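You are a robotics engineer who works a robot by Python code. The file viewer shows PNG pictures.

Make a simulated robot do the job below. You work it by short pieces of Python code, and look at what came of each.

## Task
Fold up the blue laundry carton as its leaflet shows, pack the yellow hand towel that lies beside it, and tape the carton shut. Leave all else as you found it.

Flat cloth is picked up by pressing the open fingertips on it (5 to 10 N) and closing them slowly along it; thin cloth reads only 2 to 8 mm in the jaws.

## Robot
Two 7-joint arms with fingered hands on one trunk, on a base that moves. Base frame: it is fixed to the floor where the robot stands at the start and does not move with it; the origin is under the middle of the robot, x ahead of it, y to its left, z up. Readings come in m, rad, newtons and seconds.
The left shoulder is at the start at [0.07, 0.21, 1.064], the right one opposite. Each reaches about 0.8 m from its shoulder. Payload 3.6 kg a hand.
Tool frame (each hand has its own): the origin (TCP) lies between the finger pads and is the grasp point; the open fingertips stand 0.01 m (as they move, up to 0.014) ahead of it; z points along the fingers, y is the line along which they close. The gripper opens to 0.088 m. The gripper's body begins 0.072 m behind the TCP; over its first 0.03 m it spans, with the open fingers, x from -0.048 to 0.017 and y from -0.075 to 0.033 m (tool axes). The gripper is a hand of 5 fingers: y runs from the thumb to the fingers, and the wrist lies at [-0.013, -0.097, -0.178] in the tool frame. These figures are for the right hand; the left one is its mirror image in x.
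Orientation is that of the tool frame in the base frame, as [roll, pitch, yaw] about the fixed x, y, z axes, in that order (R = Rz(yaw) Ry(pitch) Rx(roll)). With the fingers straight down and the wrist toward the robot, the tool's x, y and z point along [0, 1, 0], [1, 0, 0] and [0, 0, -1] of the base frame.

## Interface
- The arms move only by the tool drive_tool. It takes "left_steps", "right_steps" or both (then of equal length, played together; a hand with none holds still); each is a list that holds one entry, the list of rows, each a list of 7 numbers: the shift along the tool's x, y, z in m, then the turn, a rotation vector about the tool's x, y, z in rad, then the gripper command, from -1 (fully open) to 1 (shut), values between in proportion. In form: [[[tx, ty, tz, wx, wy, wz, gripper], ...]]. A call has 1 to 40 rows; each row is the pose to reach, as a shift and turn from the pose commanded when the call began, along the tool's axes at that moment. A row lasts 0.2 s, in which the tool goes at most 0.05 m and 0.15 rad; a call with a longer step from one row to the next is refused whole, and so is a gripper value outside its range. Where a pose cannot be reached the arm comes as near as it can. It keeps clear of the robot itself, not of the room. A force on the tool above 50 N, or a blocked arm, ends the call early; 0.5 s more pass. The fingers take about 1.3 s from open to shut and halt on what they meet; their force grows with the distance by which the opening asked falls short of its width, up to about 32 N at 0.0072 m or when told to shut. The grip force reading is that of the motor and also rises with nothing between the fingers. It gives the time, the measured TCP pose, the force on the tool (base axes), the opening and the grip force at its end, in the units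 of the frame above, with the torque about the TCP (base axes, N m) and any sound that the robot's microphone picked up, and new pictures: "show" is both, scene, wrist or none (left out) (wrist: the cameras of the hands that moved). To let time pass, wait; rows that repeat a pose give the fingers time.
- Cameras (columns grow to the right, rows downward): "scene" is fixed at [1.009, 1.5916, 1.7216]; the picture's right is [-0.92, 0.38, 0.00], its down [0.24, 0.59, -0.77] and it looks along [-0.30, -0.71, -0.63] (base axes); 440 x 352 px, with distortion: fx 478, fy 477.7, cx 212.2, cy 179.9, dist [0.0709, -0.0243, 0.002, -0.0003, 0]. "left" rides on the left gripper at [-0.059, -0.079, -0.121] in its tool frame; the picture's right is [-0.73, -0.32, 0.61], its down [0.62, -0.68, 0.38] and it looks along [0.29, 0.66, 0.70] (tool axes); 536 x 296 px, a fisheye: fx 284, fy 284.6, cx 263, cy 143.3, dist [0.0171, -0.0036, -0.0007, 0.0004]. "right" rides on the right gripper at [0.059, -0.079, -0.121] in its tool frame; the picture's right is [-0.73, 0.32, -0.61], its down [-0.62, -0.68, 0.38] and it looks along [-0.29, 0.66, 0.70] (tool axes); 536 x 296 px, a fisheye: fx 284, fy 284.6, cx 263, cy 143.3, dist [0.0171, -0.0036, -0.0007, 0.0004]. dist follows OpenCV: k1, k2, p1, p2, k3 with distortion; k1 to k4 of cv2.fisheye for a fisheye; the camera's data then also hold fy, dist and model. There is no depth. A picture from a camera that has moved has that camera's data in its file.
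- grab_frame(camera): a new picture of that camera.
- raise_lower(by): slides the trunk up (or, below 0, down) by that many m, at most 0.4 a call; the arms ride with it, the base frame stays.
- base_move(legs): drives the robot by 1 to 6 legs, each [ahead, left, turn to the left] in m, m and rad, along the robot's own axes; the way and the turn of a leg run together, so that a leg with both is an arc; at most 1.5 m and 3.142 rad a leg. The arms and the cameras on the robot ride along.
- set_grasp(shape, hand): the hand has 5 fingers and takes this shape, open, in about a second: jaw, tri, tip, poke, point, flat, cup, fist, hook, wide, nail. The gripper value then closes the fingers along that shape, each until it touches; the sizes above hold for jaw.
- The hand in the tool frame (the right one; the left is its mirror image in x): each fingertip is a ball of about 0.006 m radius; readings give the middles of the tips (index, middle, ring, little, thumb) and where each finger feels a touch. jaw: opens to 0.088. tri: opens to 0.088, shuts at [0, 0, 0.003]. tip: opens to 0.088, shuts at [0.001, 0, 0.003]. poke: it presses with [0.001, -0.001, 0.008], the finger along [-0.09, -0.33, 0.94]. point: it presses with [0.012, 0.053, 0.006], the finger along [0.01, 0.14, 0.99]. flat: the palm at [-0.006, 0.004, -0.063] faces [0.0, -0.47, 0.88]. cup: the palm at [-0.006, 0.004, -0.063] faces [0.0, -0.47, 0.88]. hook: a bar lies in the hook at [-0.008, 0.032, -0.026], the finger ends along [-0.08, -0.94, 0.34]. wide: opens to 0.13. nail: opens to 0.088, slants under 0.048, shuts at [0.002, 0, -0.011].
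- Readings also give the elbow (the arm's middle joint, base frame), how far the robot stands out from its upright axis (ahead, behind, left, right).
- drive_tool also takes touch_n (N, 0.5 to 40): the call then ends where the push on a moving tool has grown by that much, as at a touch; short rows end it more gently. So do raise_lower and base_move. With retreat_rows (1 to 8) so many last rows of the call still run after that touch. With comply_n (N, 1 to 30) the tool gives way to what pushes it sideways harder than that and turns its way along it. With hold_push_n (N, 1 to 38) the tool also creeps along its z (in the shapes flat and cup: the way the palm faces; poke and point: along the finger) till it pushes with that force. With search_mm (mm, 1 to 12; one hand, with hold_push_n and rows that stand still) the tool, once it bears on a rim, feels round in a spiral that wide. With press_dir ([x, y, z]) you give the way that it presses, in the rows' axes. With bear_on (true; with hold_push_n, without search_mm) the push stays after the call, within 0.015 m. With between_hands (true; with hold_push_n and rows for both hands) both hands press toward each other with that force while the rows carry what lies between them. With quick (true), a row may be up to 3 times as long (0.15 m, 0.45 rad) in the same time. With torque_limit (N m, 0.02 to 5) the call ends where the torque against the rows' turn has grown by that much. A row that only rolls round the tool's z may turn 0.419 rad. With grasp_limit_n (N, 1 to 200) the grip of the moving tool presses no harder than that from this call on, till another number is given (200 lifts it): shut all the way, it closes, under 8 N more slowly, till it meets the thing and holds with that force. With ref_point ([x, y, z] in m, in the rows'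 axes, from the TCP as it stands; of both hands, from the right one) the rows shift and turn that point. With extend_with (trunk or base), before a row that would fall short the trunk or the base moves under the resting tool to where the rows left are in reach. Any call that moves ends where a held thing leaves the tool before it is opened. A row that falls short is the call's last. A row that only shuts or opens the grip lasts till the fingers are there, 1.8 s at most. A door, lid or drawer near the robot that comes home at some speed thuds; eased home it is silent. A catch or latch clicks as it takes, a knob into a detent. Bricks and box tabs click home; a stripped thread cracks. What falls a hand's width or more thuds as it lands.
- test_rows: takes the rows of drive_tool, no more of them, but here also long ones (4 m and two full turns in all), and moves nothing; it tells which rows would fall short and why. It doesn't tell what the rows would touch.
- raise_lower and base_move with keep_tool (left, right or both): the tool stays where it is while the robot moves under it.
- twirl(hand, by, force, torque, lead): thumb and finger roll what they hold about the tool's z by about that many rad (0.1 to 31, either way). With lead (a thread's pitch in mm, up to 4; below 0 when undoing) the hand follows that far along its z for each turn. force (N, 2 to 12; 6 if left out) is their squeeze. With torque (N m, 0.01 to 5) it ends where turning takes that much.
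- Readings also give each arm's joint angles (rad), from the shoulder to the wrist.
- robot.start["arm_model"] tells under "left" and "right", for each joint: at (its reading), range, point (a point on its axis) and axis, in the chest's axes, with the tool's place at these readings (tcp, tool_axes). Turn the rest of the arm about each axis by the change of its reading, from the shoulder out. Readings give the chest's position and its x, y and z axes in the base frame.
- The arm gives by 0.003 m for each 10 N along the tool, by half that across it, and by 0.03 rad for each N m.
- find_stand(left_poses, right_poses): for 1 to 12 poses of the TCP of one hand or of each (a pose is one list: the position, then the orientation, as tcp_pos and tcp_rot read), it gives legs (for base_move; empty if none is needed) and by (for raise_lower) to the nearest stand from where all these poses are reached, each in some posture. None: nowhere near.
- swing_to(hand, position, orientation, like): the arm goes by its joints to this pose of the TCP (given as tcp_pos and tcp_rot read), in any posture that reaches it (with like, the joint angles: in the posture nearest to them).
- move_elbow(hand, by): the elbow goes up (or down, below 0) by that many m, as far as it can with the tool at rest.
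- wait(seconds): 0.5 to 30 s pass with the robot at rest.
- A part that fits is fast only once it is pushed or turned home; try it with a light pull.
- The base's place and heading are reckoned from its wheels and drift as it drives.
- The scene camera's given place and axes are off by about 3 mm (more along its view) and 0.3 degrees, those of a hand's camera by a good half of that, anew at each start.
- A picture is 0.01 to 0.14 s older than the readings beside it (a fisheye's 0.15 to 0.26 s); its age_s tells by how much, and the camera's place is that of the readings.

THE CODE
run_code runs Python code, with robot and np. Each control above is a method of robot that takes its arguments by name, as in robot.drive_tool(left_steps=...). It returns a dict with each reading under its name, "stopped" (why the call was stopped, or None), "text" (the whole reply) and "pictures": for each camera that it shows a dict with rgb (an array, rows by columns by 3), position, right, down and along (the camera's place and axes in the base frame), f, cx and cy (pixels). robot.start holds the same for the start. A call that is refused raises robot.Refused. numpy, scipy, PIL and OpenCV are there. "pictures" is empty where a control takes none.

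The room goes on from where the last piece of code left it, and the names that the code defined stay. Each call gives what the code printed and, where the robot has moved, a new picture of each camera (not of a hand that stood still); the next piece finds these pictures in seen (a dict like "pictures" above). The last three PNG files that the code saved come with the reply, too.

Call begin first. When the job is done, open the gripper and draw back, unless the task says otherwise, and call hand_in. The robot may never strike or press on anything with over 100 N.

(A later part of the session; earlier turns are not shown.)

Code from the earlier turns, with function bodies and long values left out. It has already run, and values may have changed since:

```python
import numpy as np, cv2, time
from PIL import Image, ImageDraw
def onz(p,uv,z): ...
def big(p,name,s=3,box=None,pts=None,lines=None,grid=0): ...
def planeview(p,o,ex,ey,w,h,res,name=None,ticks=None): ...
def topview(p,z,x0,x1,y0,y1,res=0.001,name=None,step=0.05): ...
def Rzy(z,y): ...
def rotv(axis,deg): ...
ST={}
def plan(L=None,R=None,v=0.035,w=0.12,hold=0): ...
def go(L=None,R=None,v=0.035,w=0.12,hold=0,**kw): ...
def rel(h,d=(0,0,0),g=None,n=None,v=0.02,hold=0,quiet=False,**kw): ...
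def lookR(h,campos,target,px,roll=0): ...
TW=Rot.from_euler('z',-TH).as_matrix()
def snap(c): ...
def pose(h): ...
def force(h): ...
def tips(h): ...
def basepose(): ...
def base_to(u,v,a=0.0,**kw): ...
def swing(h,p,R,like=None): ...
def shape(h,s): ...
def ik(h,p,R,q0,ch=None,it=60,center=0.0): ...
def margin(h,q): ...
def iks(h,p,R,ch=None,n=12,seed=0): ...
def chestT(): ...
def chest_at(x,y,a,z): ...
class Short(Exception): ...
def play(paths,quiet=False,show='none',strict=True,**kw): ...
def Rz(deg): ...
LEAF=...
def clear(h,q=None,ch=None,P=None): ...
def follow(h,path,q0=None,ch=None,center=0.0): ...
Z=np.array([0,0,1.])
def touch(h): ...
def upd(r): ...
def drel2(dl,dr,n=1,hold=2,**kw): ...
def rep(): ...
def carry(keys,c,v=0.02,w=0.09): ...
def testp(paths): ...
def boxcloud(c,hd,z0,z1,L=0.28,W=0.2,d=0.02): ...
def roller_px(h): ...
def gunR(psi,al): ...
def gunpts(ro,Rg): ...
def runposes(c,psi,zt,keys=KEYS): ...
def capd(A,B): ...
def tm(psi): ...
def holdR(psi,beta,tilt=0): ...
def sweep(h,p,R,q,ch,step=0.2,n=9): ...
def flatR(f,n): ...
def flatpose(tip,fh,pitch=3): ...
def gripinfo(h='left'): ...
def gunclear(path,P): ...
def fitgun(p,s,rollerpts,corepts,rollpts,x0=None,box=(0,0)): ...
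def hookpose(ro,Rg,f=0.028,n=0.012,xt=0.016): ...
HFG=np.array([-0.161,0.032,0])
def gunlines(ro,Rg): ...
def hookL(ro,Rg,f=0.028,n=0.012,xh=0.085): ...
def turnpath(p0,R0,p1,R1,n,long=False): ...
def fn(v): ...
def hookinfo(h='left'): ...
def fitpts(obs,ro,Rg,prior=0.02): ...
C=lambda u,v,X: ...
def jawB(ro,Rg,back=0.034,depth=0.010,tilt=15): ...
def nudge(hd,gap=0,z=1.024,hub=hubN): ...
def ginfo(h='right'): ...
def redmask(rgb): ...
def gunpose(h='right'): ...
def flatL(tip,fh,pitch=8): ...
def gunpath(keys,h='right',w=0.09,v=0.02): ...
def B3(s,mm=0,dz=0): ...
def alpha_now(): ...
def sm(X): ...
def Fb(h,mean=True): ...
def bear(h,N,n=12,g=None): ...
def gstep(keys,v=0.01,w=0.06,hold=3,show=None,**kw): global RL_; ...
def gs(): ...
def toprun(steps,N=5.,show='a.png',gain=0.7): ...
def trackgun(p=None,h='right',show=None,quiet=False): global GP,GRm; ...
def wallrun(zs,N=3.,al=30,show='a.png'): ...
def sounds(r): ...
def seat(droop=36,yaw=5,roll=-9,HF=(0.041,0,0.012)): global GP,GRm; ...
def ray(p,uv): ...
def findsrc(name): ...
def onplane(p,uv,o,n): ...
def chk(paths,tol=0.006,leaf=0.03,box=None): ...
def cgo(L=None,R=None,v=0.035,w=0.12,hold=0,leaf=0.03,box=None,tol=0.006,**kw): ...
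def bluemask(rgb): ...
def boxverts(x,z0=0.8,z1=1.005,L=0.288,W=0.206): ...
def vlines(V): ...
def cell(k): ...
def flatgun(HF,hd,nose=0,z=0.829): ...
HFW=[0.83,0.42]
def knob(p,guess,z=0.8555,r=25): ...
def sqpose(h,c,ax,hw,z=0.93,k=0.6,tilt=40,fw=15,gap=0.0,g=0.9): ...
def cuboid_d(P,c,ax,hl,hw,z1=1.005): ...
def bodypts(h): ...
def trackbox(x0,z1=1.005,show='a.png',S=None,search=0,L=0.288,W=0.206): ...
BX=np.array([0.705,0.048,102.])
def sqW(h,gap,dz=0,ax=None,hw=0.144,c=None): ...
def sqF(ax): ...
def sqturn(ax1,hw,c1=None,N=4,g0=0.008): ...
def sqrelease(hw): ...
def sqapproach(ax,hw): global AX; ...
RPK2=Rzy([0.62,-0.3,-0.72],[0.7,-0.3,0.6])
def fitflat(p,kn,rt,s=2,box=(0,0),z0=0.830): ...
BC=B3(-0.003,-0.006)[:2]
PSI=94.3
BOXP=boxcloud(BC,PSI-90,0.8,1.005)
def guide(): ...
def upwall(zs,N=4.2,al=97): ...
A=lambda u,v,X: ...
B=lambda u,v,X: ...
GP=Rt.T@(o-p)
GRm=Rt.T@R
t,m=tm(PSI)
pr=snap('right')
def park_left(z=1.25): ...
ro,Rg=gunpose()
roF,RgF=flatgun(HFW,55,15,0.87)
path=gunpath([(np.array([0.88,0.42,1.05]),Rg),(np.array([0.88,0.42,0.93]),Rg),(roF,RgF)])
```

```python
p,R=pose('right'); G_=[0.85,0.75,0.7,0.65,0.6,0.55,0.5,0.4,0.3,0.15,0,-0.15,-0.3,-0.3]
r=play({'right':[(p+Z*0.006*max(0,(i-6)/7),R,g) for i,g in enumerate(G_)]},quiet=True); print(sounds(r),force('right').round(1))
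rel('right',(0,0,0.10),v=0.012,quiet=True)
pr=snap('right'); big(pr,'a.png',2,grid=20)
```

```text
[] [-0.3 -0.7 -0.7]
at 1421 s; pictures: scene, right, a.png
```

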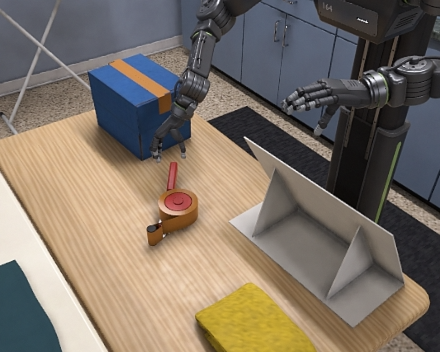

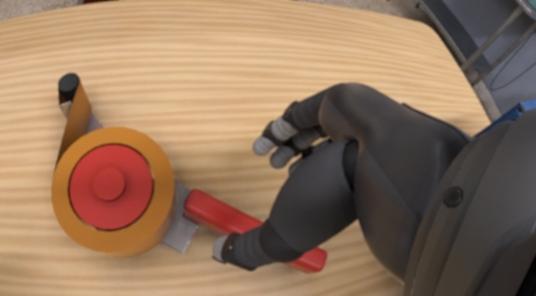

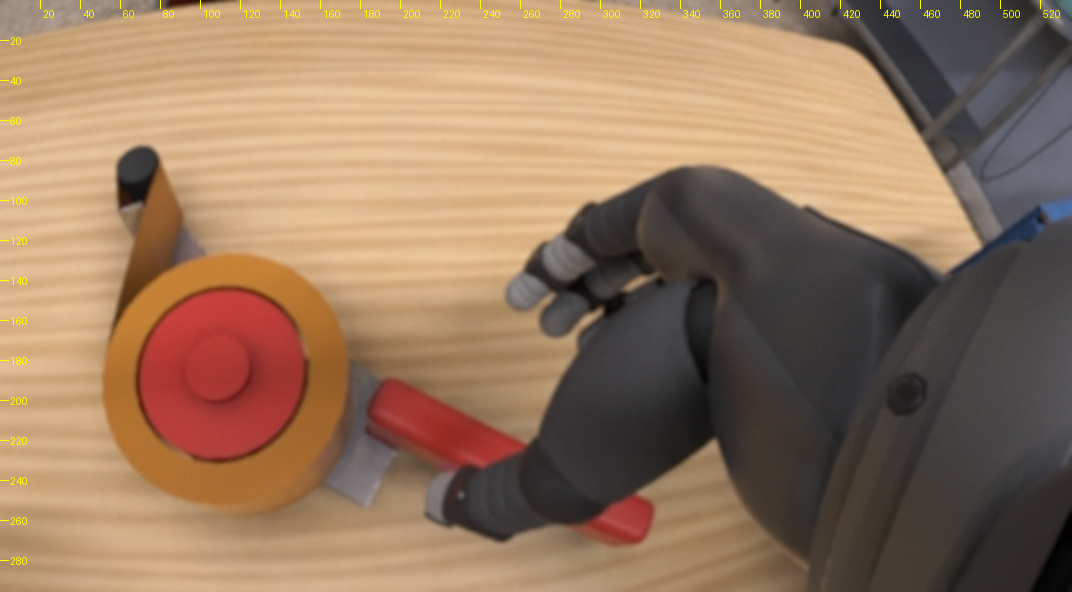

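```python
GW=fitflat(pr,(218,367),(138,166))
b=basepose()
pl=plan(R=[(np.array([0.79,0.38,1.05]),pose('right')[1],-0.3),(np.array([b[0]+0.56,b[1]-0.19,1.16]),Rzy([0.3,0.4,-0.86],[0.9,0,0.3]),0)]); chk(pl,box=0.03)
if testp(pl): play(pl,quiet=True)
base_to(0.19,0.05,0)
def endgrip(h,c,psi,ph=0,gap=0.0,g=0.0):
    s=1 if h=='left' else -1; Q=Rz(psi-90)@rotv([0,1,0],ph)
    return np.array(c)+Q@[0,s*(0.144+0.009+gap),0],Q@Rzy([0,-s,0],[1,0,0]),g
for cz in(1.15,1.2,1.26):
    ch=chest_at(0.19,0.05,0,cz)
    for h in('left','right'):
        P=[endgrip(h,[0.72,0.06,0.94],94),endgrip(h,[0.70,0.05,0.99],90),endgrip(h,[0.70,0.05,0.99],90,45),endgrip(h,[0.70,0.05,0.903],90,90),endgrip(h,[0.70,0.05,0.903],90,0),endgrip(h,[0.70,0.05,0.94],90,45),endgrip(h,[0.70,0.05,0.865],90,90)]
        Q=iks(h,*P[0][:2],ch=ch,n=5)
        for q in Q[:2]:
            o=follow(h,P,q,ch,0.5); print(cz,h,[round(margin(h,x[0]),2) for x in o],'err %.3f'%max(x[1] for x in o),'leaf',min(clear(h,x[0],ch) for x in o),q.round(1))
```

```text
len 0.1193 (0.1195) hd 53.1 roller [0.9585 0.5316 0.83  ] HF [0.8362 0.4221 0.83  ]
right err 0.000 0.000 marg 0.25 leaf 0.146 box 0.107 qend [ 0.85  1.17 -1.05  2.12  0.53 -0.7   1.31]
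11 rows: every row is in reach
t=1427.4
  L p=[0.7459 0.3178 1.2483] y=[ 0.67 -0.28  0.69] z=[ 0.62 -0.3  -0.72] F=[-0.9 -1.8  0.5] w=0.0877 gf=0.1 q=[ 1.4  1.5 -1.6  2.2 -0.2 -0.2  1.7]
  R p=[ 0.7467 -0.1434  1.163 ] y=[ 0.94 -0.01  0.33] z=[ 0.31  0.39 -0.87] F=[-0.4  0.6 -0.2] w=0.0439 gf=0.1 q=[ 0.9  1.2 -1.1  2.1  0.5 -0.7  1.4]
base [0.1863 0.0485 0.003 ]
1.15 left [0.73, 0.63, 0.03, 0.03, 0.84, 0.03, 0.03] err 0.068 leaf 0.128 [ 0.9  1.1 -1.4  1.8  0.8  0.4  1.9]
1.15 left [0.6, 0.6, 0.57, 0.32, 0.54, 0.58, 0.32] err 0.000 leaf 0.119 [ 0.1  0.5 -0.   1.8  1.8 -0.8  0.4]
1.15 right [0.83, 0.64, 0.03, 0.03, 0.85, 0.03, 0.03] err 0.069 leaf 0.622 [ 1.1  1.  -1.7  1.6  0.6  0.6  2.2]
1.15 right [0.49, 0.59, 0.57, 0.31, 0.53, 0.57, 0.32] err 0.000 leaf 0.676 [ 0.2  0.4 -0.1  1.6  1.9 -0.9  0.3]
1.2 left [0.87, 0.74, 0.03, 0.03, 0.77, 0.13, 0.03] err 0.063 leaf 0.132 [ 0.8  1.1 -1.4  1.6  0.7  0.5  1.9]
1.2 left [0.55, 0.56, 0.58, 0.32, 0.47, 0.58, 0.32] err 0.000 leaf 0.126 [ 0.1  0.4  0.   1.6  1.8 -0.9  0.2]
1.2 right [0.75, 0.75, 0.03, 0.03, 0.76, 0.12, 0.03] err 0.064 leaf 0.629 [ 1.   1.  -1.6  1.5  0.6  0.7  2.1]
1.2 right [0.44, 0.55, 0.57, 0.32, 0.47, 0.57, 0.32] err 0.000 leaf 0.676 [ 0.2  0.4 -0.1  1.5  1.9 -1.   0.1]
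1.26 left [0.76, 0.83, 0.15, 0.03, 0.64, 0.24, 0.03] err 0.057 leaf 0.137 [ 0.7  0.9 -1.4  1.4  0.7  0.6  1.9]
1.26 left [0.48, 0.5, 0.57, 0.32, 0.39, 0.56, 0.3] err 0.000 leaf 0.133 [ 0.1  0.3  0.   1.4  1.9 -0.9 -0.1]
1.26 right [0.63, 0.82, 0.15, 0.03, 0.63, 0.23, 0.03] err 0.058 leaf 0.638 [ 0.8  0.8 -1.5  1.2  0.5  0.8  2.1]
1.26 right [0.37, 0.49, 0.57, 0.31, 0.38, 0.55, 0.3] err 0.000 leaf 0.676 [ 0.2  0.3 -0.1  1.2  2.  -1.  -0.1]
at 1427 s; pictures: scene, right, left
```

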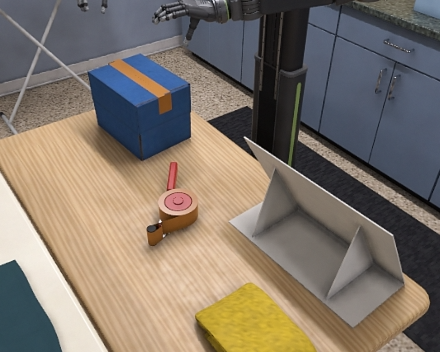

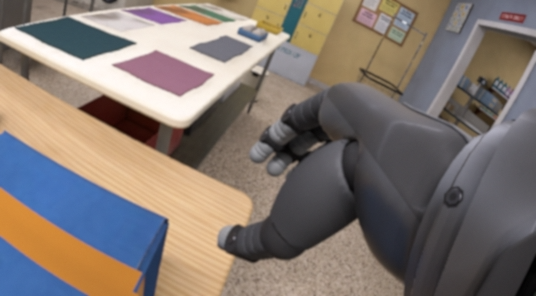

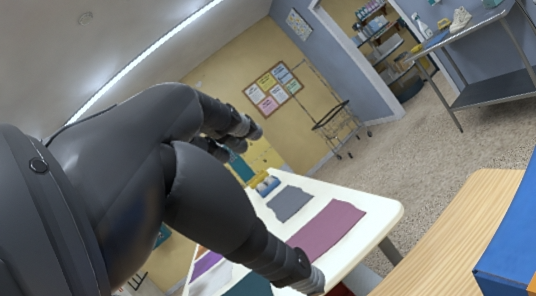

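```python
QF=np.array([0.1,0.4,0.,1.6,1.8,-0.9,0.2]); cG=np.array([BC[0],BC[1],0.94]); dzc=chestT()[0][2]-1.21
for h in('left','right'):
    p,R,_=endgrip(h,cG+Z*(dzc+0.03),PSI,gap=0.06); q,e,a=ik(h,p,R,QF,None,60,0.5); print(h,q.round(2),e,clear(h,q)); swing(h,p,R,like=q)
r=upd(robot.raise_lower(by=float(1.21-chestT()[0][2]))); print(chestT()[0],r['stopped'])
pl=plan(L=[endgrip('left',cG,PSI,gap=0.04)],R=[endgrip('right',cG,PSI,gap=0.04)],v=0.02,hold=3); chk(pl)
if testp(pl): play(pl)
V=vlines(boxverts(BX)); Image.fromarray(np.vstack([np.array(big(snap(h),None,2,lines=V)) for h in('left','right')])).save('a.png')
```

```text
left [-0.03  0.46  0.17  1.73  1.92 -0.94  0.21] 4.312593947887558e-06 0.146
code261:3: UserWarning: Gimbal lock detected. Setting third angle to zero since it is not possible to uniquely determine all angles.
  p,R,_=endgrip(h,cG+Z*(dzc+0.03),PSI,gap=0.06); q,e,a=ik(h,p,R,QF,None,60,0.5); print(h,q.round(2),e,clear(h,q)); swing(h,p,R,like=q)
t=1431.4
  L p=[0.7001 0.2706 1.138 ] y=[1.   0.07 0.  ] z=[ 0.07 -1.   -0.  ] F=[ 0.1 -0.4 -0.2] w=0.0877 gf=0.1 q=[ 0.   0.9 -0.3  1.7  2.7 -0.6 -0.3]
right [ 0.18  0.52  0.01  1.5   2.02 -1.05  0.13] 7.448637470938849e-06 0.736
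t=1433.6
  R p=[ 0.7319 -0.1513  1.1378] y=[ 1.    0.08 -0.  ] z=[-0.08  1.   -0.  ] F=[-0.5  0.7  0. ] w=0.0439 gf=0.2 q=[ 0.2  0.6 -0.1  1.5  2.1 -1.   0.1]
[0.233  0.0537 1.2133] None
left err 0.000 0.000 marg 0.48 leaf 0.102 box 0.059 qend [-0.01  0.4   0.12  1.65  1.91 -0.94  0.11]
right err 0.000 0.000 marg 0.37 leaf 0.717 box 0.059 qend [ 0.19  0.45 -0.02  1.43  2.   -1.05  0.04]
5 rows: every row is in reach
t=1438.5
  L p=[0.7023 0.25   0.9378] y=[1.   0.07 0.  ] z=[ 0.07 -1.   -0.  ] F=[-0.3  0.6 -0.3] w=0.0435 gf=0.0 q=[ 0.   0.8 -0.3  1.6  2.5 -0.6 -0.2]
  R p=[ 0.7329 -0.136   0.9407] y=[ 1.    0.07 -0.  ] z=[-0.07  1.   -0.  ] F=[ 0.  -0.3  0.2] w=0.0439 gf=0.1 q=[ 0.2  0.5 -0.1  1.4  2.1 -1.   0. ]
  left_mean force: [-0.19, -0.24, -0.12]
  right_mean force: [0.04, -0.13, -0.26]
at 1438 s; pictures: scene, right, left, a.png
```

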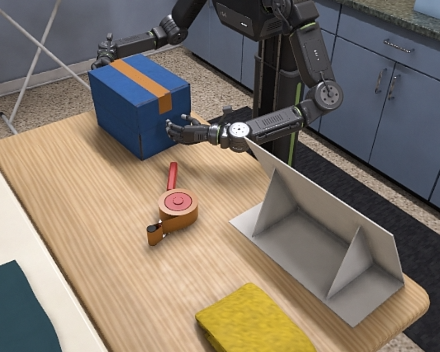

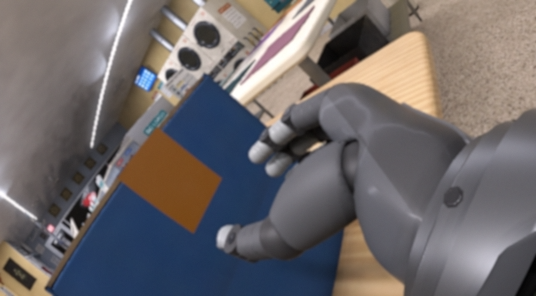

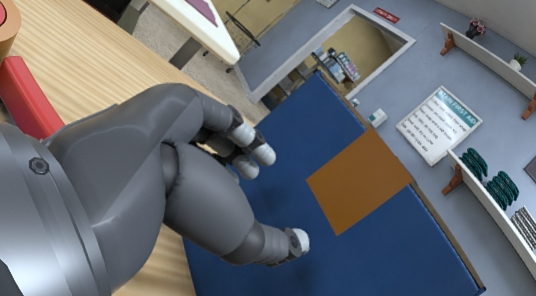

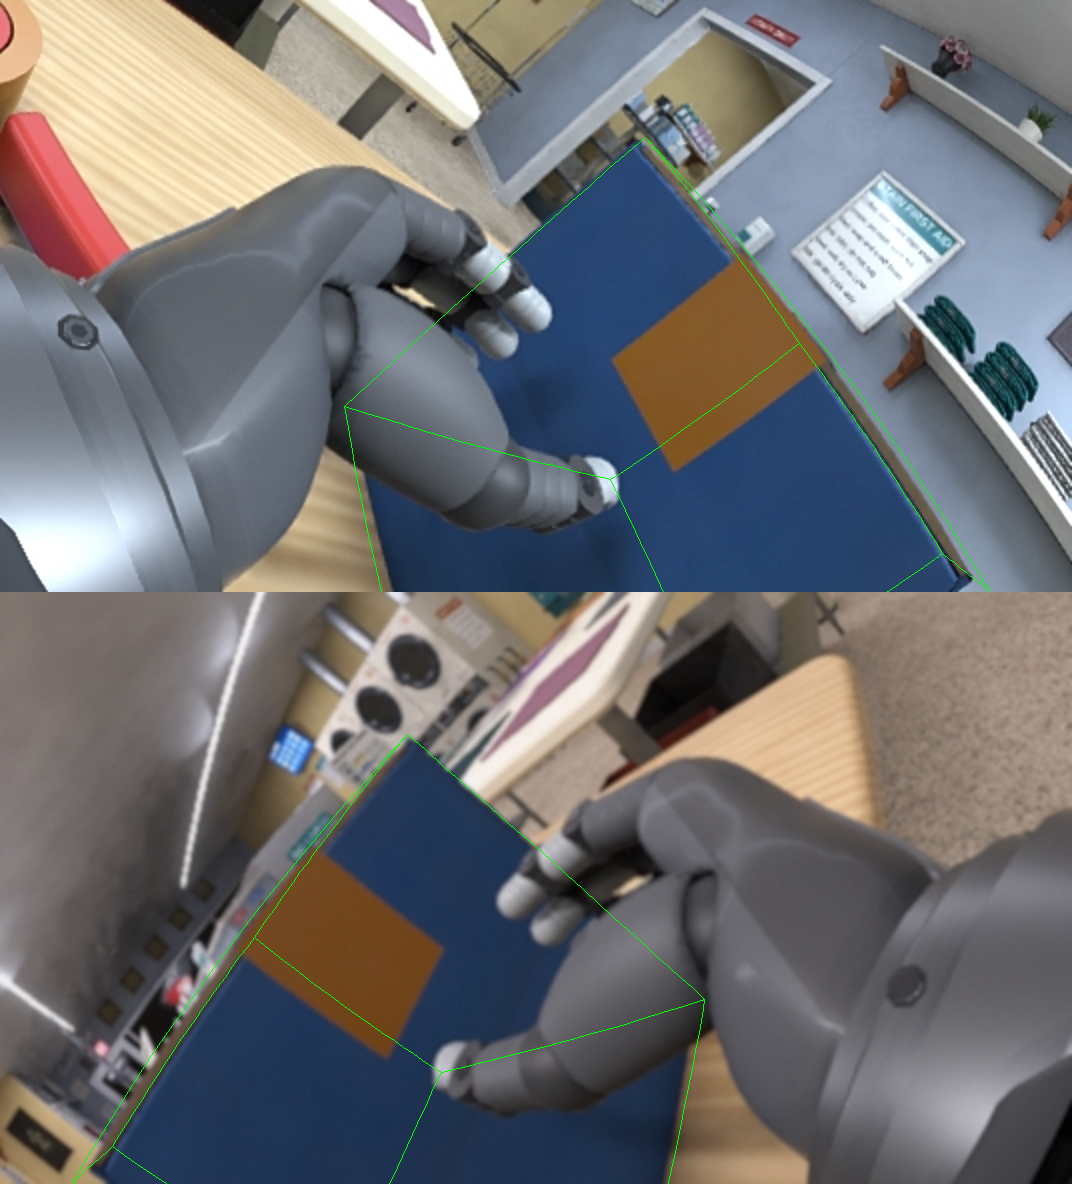

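```python
def endsqueeze(c,psi,g0=0.008,N=6):
    go(L=[endgrip('left',c,psi,gap=g0)],R=[endgrip('right',c,psi,gap=g0)],v=0.006,hold=3,quiet=True); gap=g0
    while sqF(psi)<N and gap>-0.012:
        gap-=0.002; go(L=[endgrip('left',c,psi,gap=gap)],R=[endgrip('right',c,psi,gap=gap)],hold=3,quiet=True)
    print('gap',round(gap,4),'F',sqF(psi).round(1),touch('left'),touch('right'))
endsqueeze(cG,PSI)
cm=(pose('left')[0]+pose('right')[0])/2; Qh=Rz(90-PSI); Qy=rotv([0,1,0],90); c1=np.array([0.695,0.035,0])
paths=carry([(cm+[0,0,0.025],np.eye(3)),(c1+0.992*Z,Qh),(c1+0.992*Z,rotv([0,1,0],55)@Qh),(c1+0.95*Z,Qy@Qh),(c1+0.918*Z,Qy@Qh)],cm,v=0.012,w=0.08); print(len(paths['left']))
if testp(paths):
    r=play({h:paths[h][:9] for h in paths},hold_push_n=10,between_hands=True,quiet=True); rep()
big(snap('scene'),'a.png',4,(50,0,250,190));
```

```text
gap -0.002 F 8.0 [[0.735, 0.204, 0.949], [0.734, 0.204, 0.935], None, None, None] [None, None, None, None, [0.695, -0.086, 0.944]]
30
30 rows: every row is in reach
L [0.697 0.189 0.991] [ 1.   9.9 -1.4] [[0.728, 0.179, 0.995], [0.722, 0.179, 0.979], [0.665, 0.179, 0.999]] 
 R [ 0.695 -0.118  0.992] [ -1.8 -11.1   0.1] [[0.727, -0.108, 0.994], [0.72, -0.108, 0.982], [0.665, -0.109, 1.0]]
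at 1448 s; pictures: scene, right, left, a.png
```

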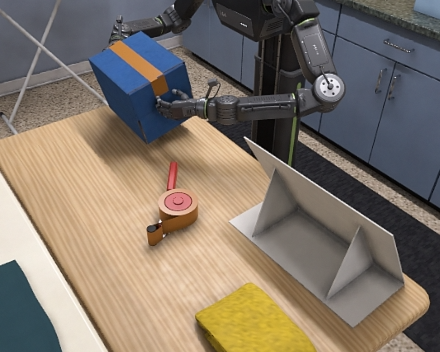

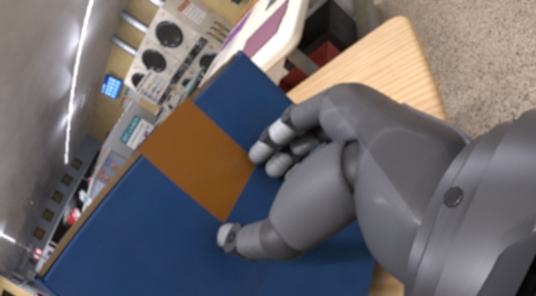

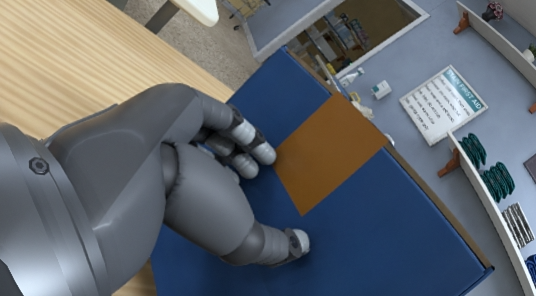

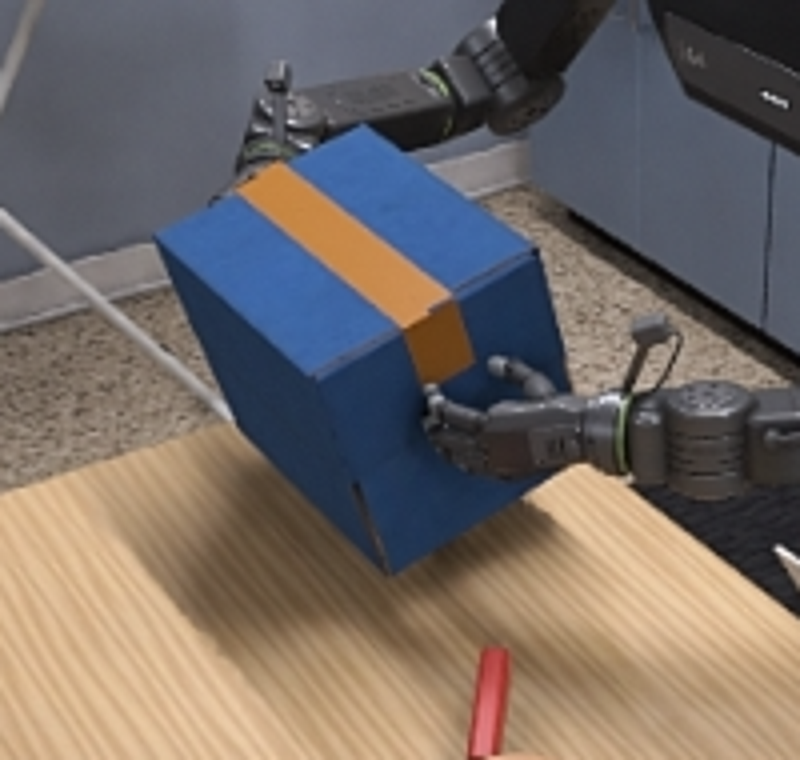

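```python
def phnow(): y=pose('right')[1][:,1]; return np.degrees(np.arctan2(-y[2],y[0]))
def setdown2(F=2.0,n=10):
    for i in range(n):
        fz=(TW@np.array(ST['left_mean force']))[2]+(TW@np.array(ST['right_mean force']))[2]; print(pose('left')[0][2].round(4),fz.round(1),end='; ')
        if fz>F: break
        drel2(-0.0025*Z,-0.0025*Z,hold=3)
ph=phnow(); cm=(pose('left')[0]+pose('right')[0])/2; Ry=lambda a:rotv([0,1,0],a)
paths=carry([(c1+0.992*Z,Ry(55-ph)),(c1+0.95*Z,Ry(90-ph)),(c1+0.915*Z,Ry(90-ph))],cm,v=0.012,w=0.08)
for h in paths: paths[h]+=[paths[h][-1]]*3
if testp(paths):
    r=play(paths,hold_push_n=10,between_hands=True,quiet=True); rep(); setdown2(0.5)
big(snap('scene'),'a.png',4,(50,0,250,190));
```

```text
25 rows: every row is in reach
L [0.693 0.186 0.915] [ 0.4 10.8  1.1] [[0.701, 0.176, 0.885], [0.688, 0.177, 0.889], [0.696, 0.177, 0.947]] 
 R [ 0.694 -0.119  0.915] [  0.3 -10.2   1.3] [[0.702, -0.109, 0.885], [0.686, -0.109, 0.888], [0.697, -0.11, 0.947]] 
0.9148 -0.7; 0.9133 1.3;
at 1455 s; pictures: scene, right, left, a.png
```

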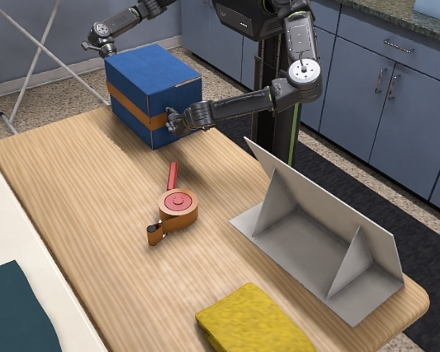

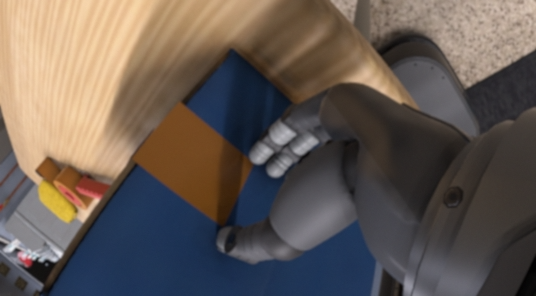

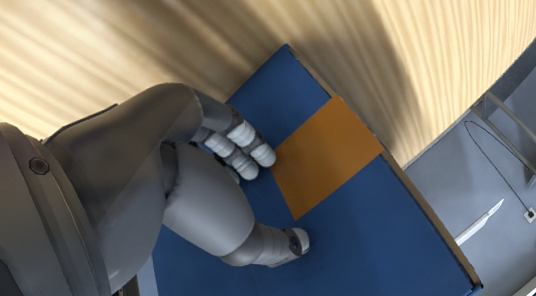

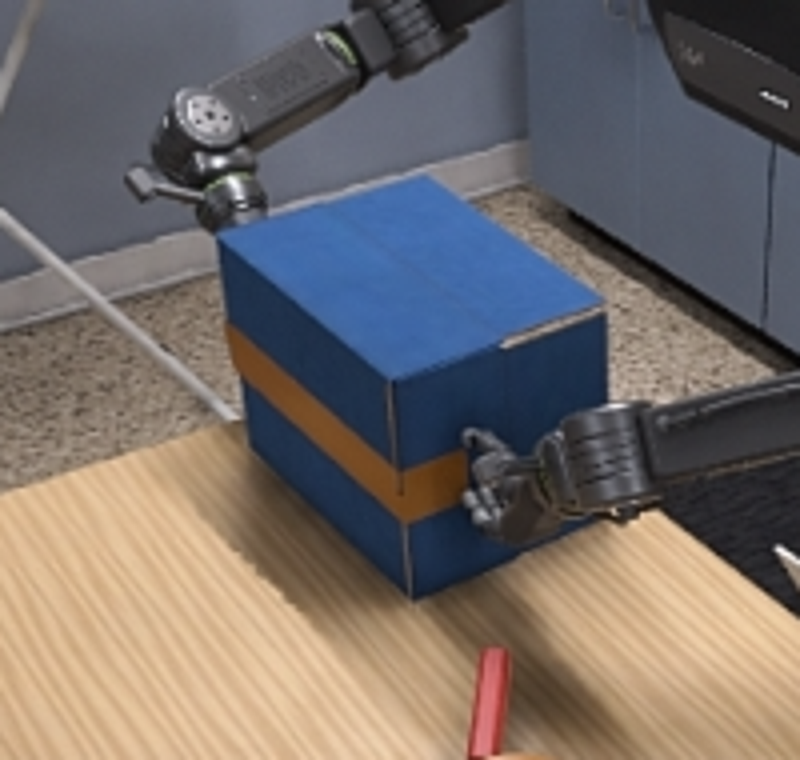

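```python
for i in range(5):
    fz=(TW@np.array(ST['left_mean force']))[2]+(TW@np.array(ST['right_mean force']))[2]; print(pose('left')[0][2].round(4),fz.round(1),end='; ')
    if fz>4 or pose('left')[0][2]<0.9045: break
    drel2(-0.0025*Z,-0.0025*Z,hold=3)
drel2([0,0.006,0],[0,-0.006,0],n=4); drel2([0,0.016,0],[0,-0.016,0],n=3); rep()
c2=np.array([0.694,0.034,0.906])
pl=plan(L=[endgrip('left',c2+0.01*Z,90,45,gap=0.02),endgrip('left',c2,90,0,gap=0.02)],R=[endgrip('right',c2+0.01*Z,90,45,gap=0.02),endgrip('right',c2,90,0,gap=0.02)],hold=2)
if testp(pl): play(pl,quiet=True)
V=vlines(np.array([[x,y,z] for z in(0.8,1.006) for x,y in((0.759,0.178),(0.554,0.178),(0.554,-0.11),(0.759,-0.11))]))
Image.fromarray(np.vstack([np.array(big(snap(h),None,2,lines=V)) for h in('left','right')])).save('a.png')
```

```text
0.9133 1.3; 0.9117 3.2; 0.9093 5.1; L [0.692 0.205 0.909] [ 0.7 -1.  -1.1] [] 
 R [ 0.693 -0.138  0.909] [ 0.4 -0.4  0.2] [] 
16 rows: every row is in reach
at 1464 s; pictures: scene, right, left, a.png
```

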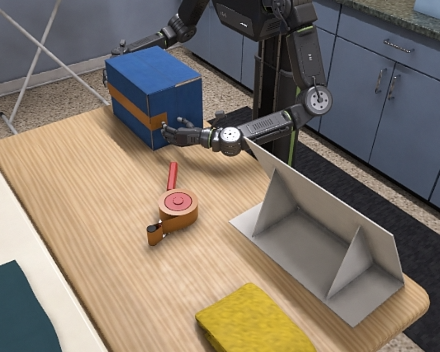

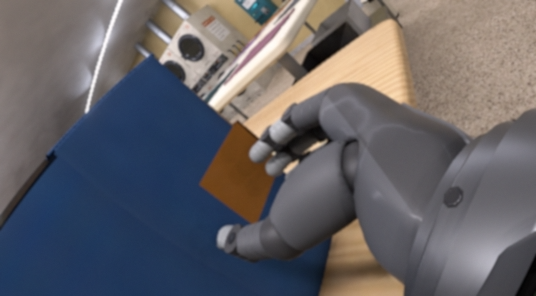

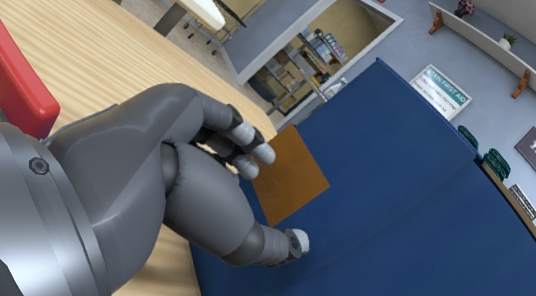

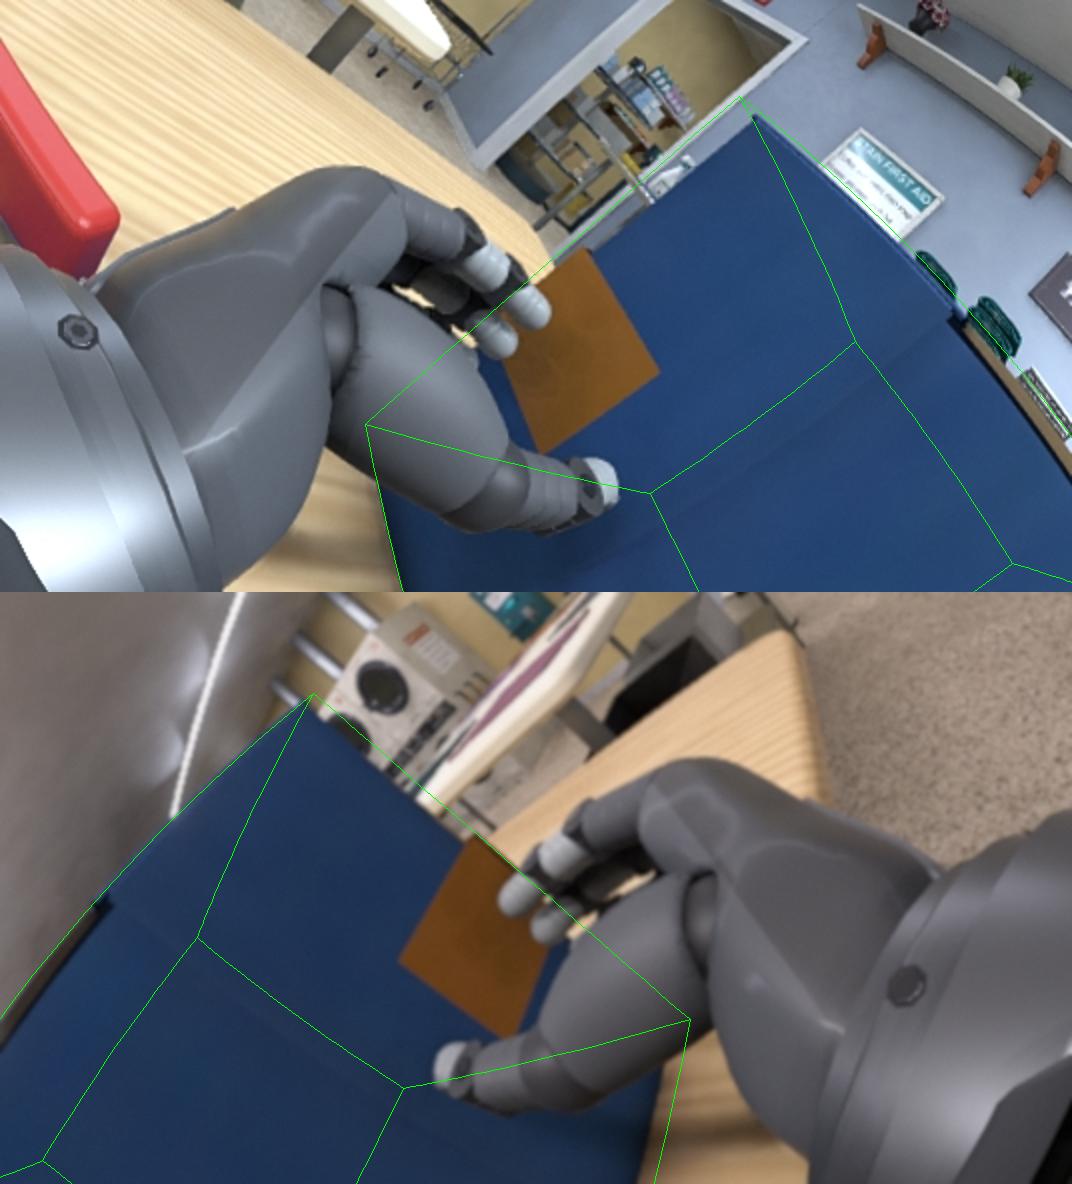

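```python
endsqueeze(c2,90)
cm=(pose('left')[0]+pose('right')[0])/2; c1=np.array([0.70,0.035,0])
paths=carry([(cm+[0,0,0.02],np.eye(3)),(c1+0.945*Z,Ry(20)),(c1+0.945*Z,Ry(75)),(c1+0.915*Z,Ry(90)),(c1+0.875*Z,Ry(90))],cm,v=0.012,w=0.08)
for h in paths: paths[h]+=[paths[h][-1]]*3
if testp(paths):
    r=play(paths,hold_push_n=10,between_hands=True,quiet=True); rep(); setdown2(2.0,8)
big(snap('scene'),'a.png',4,(50,0,250,190));
```

```text
gap -0.002 F 7.2 [[0.724, 0.178, 0.914], [0.719, 0.179, 0.895], None, None, [0.661, 0.177, 0.909]] [[0.723, -0.11, 0.917], [0.721, -0.109, 0.902], None, None, [0.662, -0.109, 0.912]]
30 rows: every row is in reach
L [0.698 0.189 0.874] [ 0.6 10.  -0.9] [[0.69, 0.179, 0.848], [0.7, 0.178, 0.905]] 
 R [ 0.701 -0.119  0.875] [ 0.1 -9.8 -0.4] [[0.709, -0.109, 0.845], [0.704, -0.109, 0.907]] 
0.874 -1.6; 0.8715 -0.9; 0.8696 -1.1; 0.8668 -0.4; 0.8655 0.5; 0.8633 0.1; 0.8608 0.0; 0.8565 0.5;
at 1486 s; pictures: scene, right, left, a.png
```

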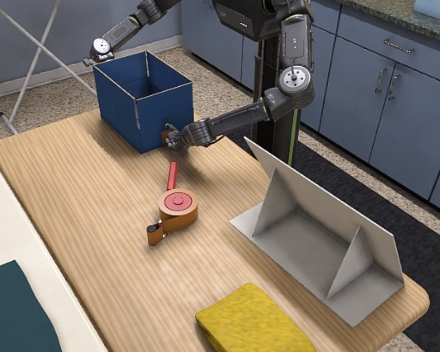

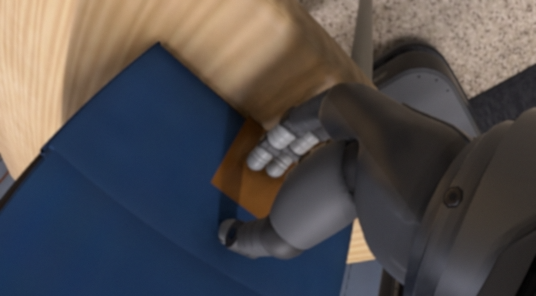

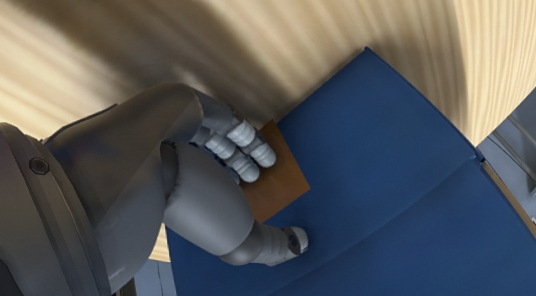

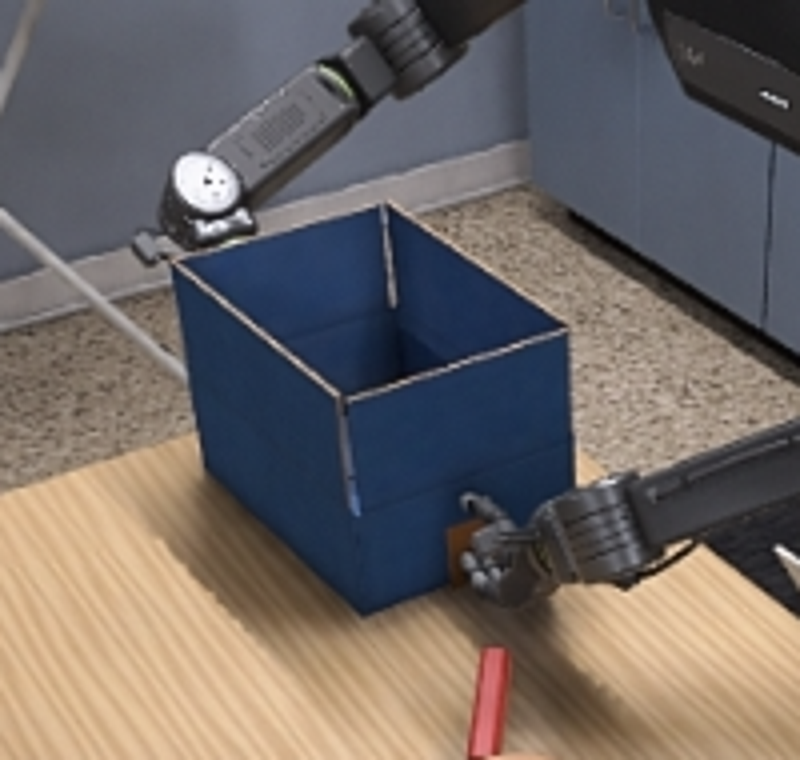

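```python
r=upd(robot.wait(seconds=0.6)); print(TW@np.array(ST['left_mean force']),TW@np.array(ST['right_mean force'])); rep()
pl=snap('left'); pr=snap('right')
for p,y,pts in((pl,0.178,[(367,47),(277,122),(478,150)]),(pr,-0.109,[(160,43),(245,117),(45,152)])):
    print([onplane(p,uv,np.array([0,y,0]),np.array([0,1.,0])).round(3) for uv in pts])
```

```text
[ 0.3386 10.1298  1.4   ] [ 0.448  -9.0685  2.26  ]
L [0.699 0.188 0.855] [ 0.7 10.3  2. ] [[0.69, 0.178, 0.83], [0.702, 0.177, 0.886]] 
 R [ 0.7   -0.119  0.856] [ 0.3 -9.   1.4] [[0.708, -0.11, 0.832], [0.704, -0.109, 0.886]] 
[array([0.795, 0.178, 0.805]), array([0.718, 0.178, 0.804]), array([0.796, 0.178, 0.899])]
[array([ 0.799, -0.109,  0.803]), array([ 0.725, -0.109,  0.803]), array([ 0.798, -0.109,  0.901])]
at 1487 s; pictures: scene
```

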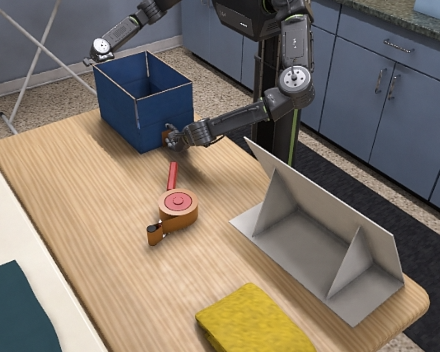

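```python
drel2([0,0.006,0.001],[0,-0.006,0.001],n=4); drel2([0,0.018,0.004],[0,-0.018,0.004],n=3); rep()
c3=np.array([0.70,0.034,0])
pl=plan(L=[endgrip('left',c3+0.95*Z,90,80,gap=0.03),endgrip('left',c3+1.06*Z,90,30,gap=0.05)],R=[endgrip('right',c3+0.95*Z,90,80,gap=0.03),endgrip('right',c3+1.06*Z,90,30,gap=0.05)]); chk(pl)
if testp(pl): play(pl,quiet=True)
r=upd(robot.raise_lower(by=0.14)); print(chestT()[0])
BX[:]=[0.697,0.034,90.]; BOXP=boxcloud(BX[:2],0,0.8,1.005)
x=trackbox(BX)
b=basepose()
for h,s_ in(('left',1),('right',-1)):
    p=np.array([b[0]+0.52,b[1]+0.22*s_,1.17]); R=Rzy([0.3,-0.4*s_,-0.86],[0.9,0,0.3]); q=ik(h,p,R,np.array([0.6,0.9,-0.9,2.0,0.4,-0.7,1.2]),None,60,0.5)[0]; print(q.round(2)); swing(h,p,R,like=q)
print(ST['stands out'])
```

```text
L [0.698 0.205 0.86 ] [-0.3 -0.2  0.5] [] 
 R [ 0.699 -0.136  0.86 ] [-0.6 -0.2  0.1] [] 
left err 0.000 0.000 marg 0.40 leaf 0.122 box 0.019 qend [ 0.18  0.94 -0.13  1.98  1.79 -0.82  1.21]
right err 0.000 0.000 marg 0.30 leaf 0.720 box 0.062 qend [ 0.12  0.94 -0.02  1.91  1.89 -0.9   1.1 ]
11 rows: every row is in reach
[0.2352 0.0534 1.3504]
box [ 0.7027  0.0495 92.0109  1.8442] med res 0.26 n 207
[ 0.63  1.33 -0.76  2.29  0.67 -0.72  1.25]
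t=1496.5
  L p=[0.7058 0.2681 1.1699] y=[0.95 0.   0.32] z=[ 0.3  -0.4  -0.87] F=[-0.5 -0.7  0.5] w=0.0425 gf=0.0 q=[ 0.6  1.3 -0.7  2.3  0.7 -0.7  1.2]
[ 0.61  1.36 -0.74  2.29  0.68 -0.7   1.25]
t=1498.4
  R p=[ 0.7077 -0.1713  1.1699] y=[ 0.95 -0.    0.32] z=[ 0.3   0.4  -0.87] F=[ 0.3  0.2 -0.5] w=0.0441 gf=0.2 q=[ 0.6  1.3 -0.7  2.3  0.7 -0.7  1.2]
[0.567, 0.266, 0.576, 0.577]
at 1498 s; pictures: scene, right, left, a.png
```

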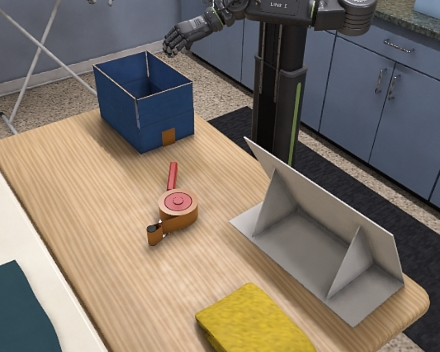

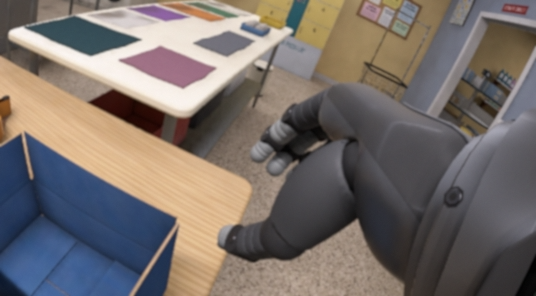

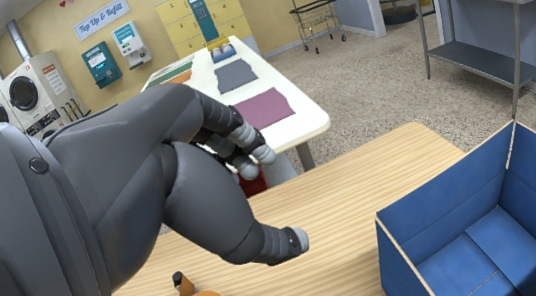

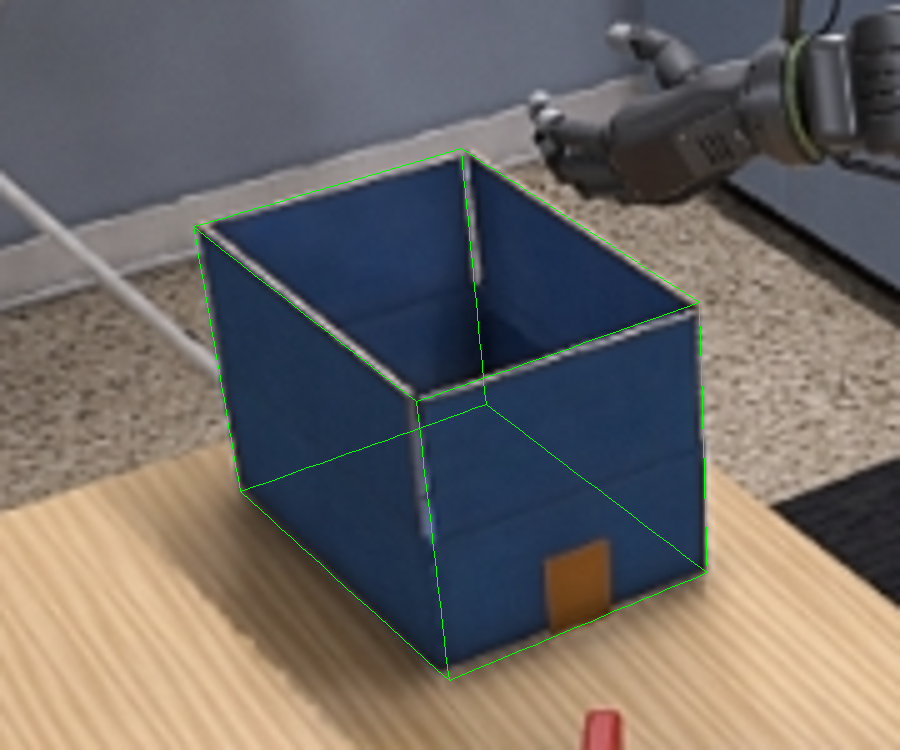

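```python
S=snap('scene')
for uv in[(440,240),(330,168),(215,95),(185,40)]: print(uv,onz(S,uv,0.0).round(2))
base_to(0.12,0.85,0)
b=basepose()
for cam,tg_,roll in[([0.52,1.20,1.25],[0.8,1.8,0.3],0),([0.50,1.22,1.25],[0.8,1.8,0.3],40),([0.55,1.2,1.2],[0.8,1.8,0.3],80)]:
    p,R=lookR('left',np.array(cam),np.array(tg_),(400,130),roll); print(p.round(2),[ (q.round(1),round(margin('left',q),2)) for q in iks('left',p,R,n=5)[:2]])
```

```text
(440, 240) [-0.51  0.65  0.  ]
(330, 168) [-0.5  -0.06 -0.  ]
(215, 95) [-0.46 -1.15  0.  ]
(185, 40) [-0.81 -2.09  0.  ]
t=1503.4
  L p=[0.6348 1.0723 1.1708] y=[0.95 0.01 0.32] z=[ 0.3  -0.4  -0.87] F=[ 0.4 -0.7  0.2] w=0.0425 gf=0.0 q=[ 0.6  1.3 -0.7  2.3  0.7 -0.7  1.2]
  R p=[0.6386 0.6345 1.1699] y=[0.95 0.01 0.32] z=[ 0.29  0.41 -0.87] F=[0.6 0.4 0.2] w=0.0441 gf=0.1 q=[ 0.6  1.3 -0.7  2.3  0.7 -0.7  1.2]
base [0.1184 0.8493 0.014 ]
[0.48 1.27 1.12] []
[0.48 1.33 1.15] [(array([-0. ,  2.2, -0.5,  2.4,  0.9, -1.2,  2.2]), 0.12)]
[0.56 1.34 1.12] [(array([-0.5,  2.2, -0. ,  2.1,  0.9, -1.1,  1.6]), 0.26), (array([ 0.8, -0.4,  0.9,  2.1, -0.8, -1.3, -0.9]), 0.03)]
at 1503 s; pictures: scene, right, left
```

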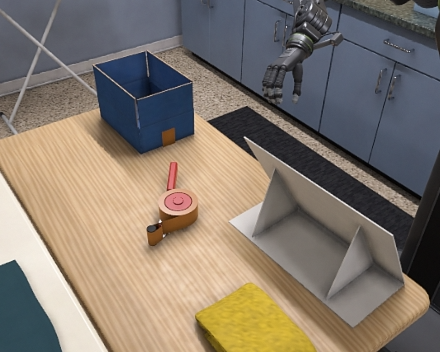

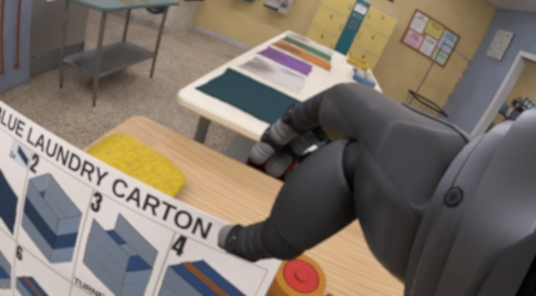

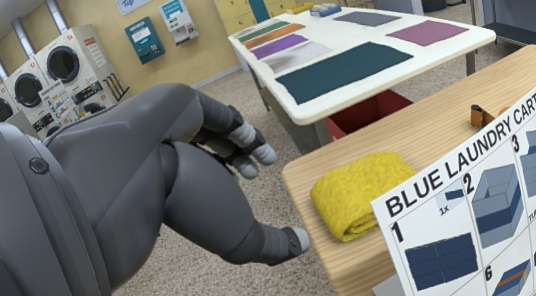

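```python
base_to(0.12,0.85,0.8)
pr=snap('right'); pl=snap('left'); big(pr,'a.png',2)
topview(pr,0.0,-0.6,2.0,0.8,3.2,0.003,'b.png',step=0.4); topview(pl,0.0,-0.6,2.0,0.8,3.2,0.003,'c.png',step=0.4);
```

```text
t=1506.7
  L p=[0.3171 1.3756 1.1705] y=[0.65 0.69 0.32] z=[ 0.49 -0.06 -0.87] F=[0.7 0.5 0.6] w=0.0425 gf=0.0 q=[ 0.6  1.3 -0.7  2.2  0.7 -0.7  1.2]
  R p=[0.636  1.0769 1.1699] y=[0.65 0.69 0.32] z=[-0.09  0.49 -0.87] F=[ 0.1 -0.1 -0.5] w=0.0441 gf=0.0 q=[ 0.6  1.3 -0.7  2.3  0.7 -0.8  1.2]
base [0.1167 0.8483 0.82  ]
at 1507 s; pictures: scene, right, left, a.png, b.png, c.png
```

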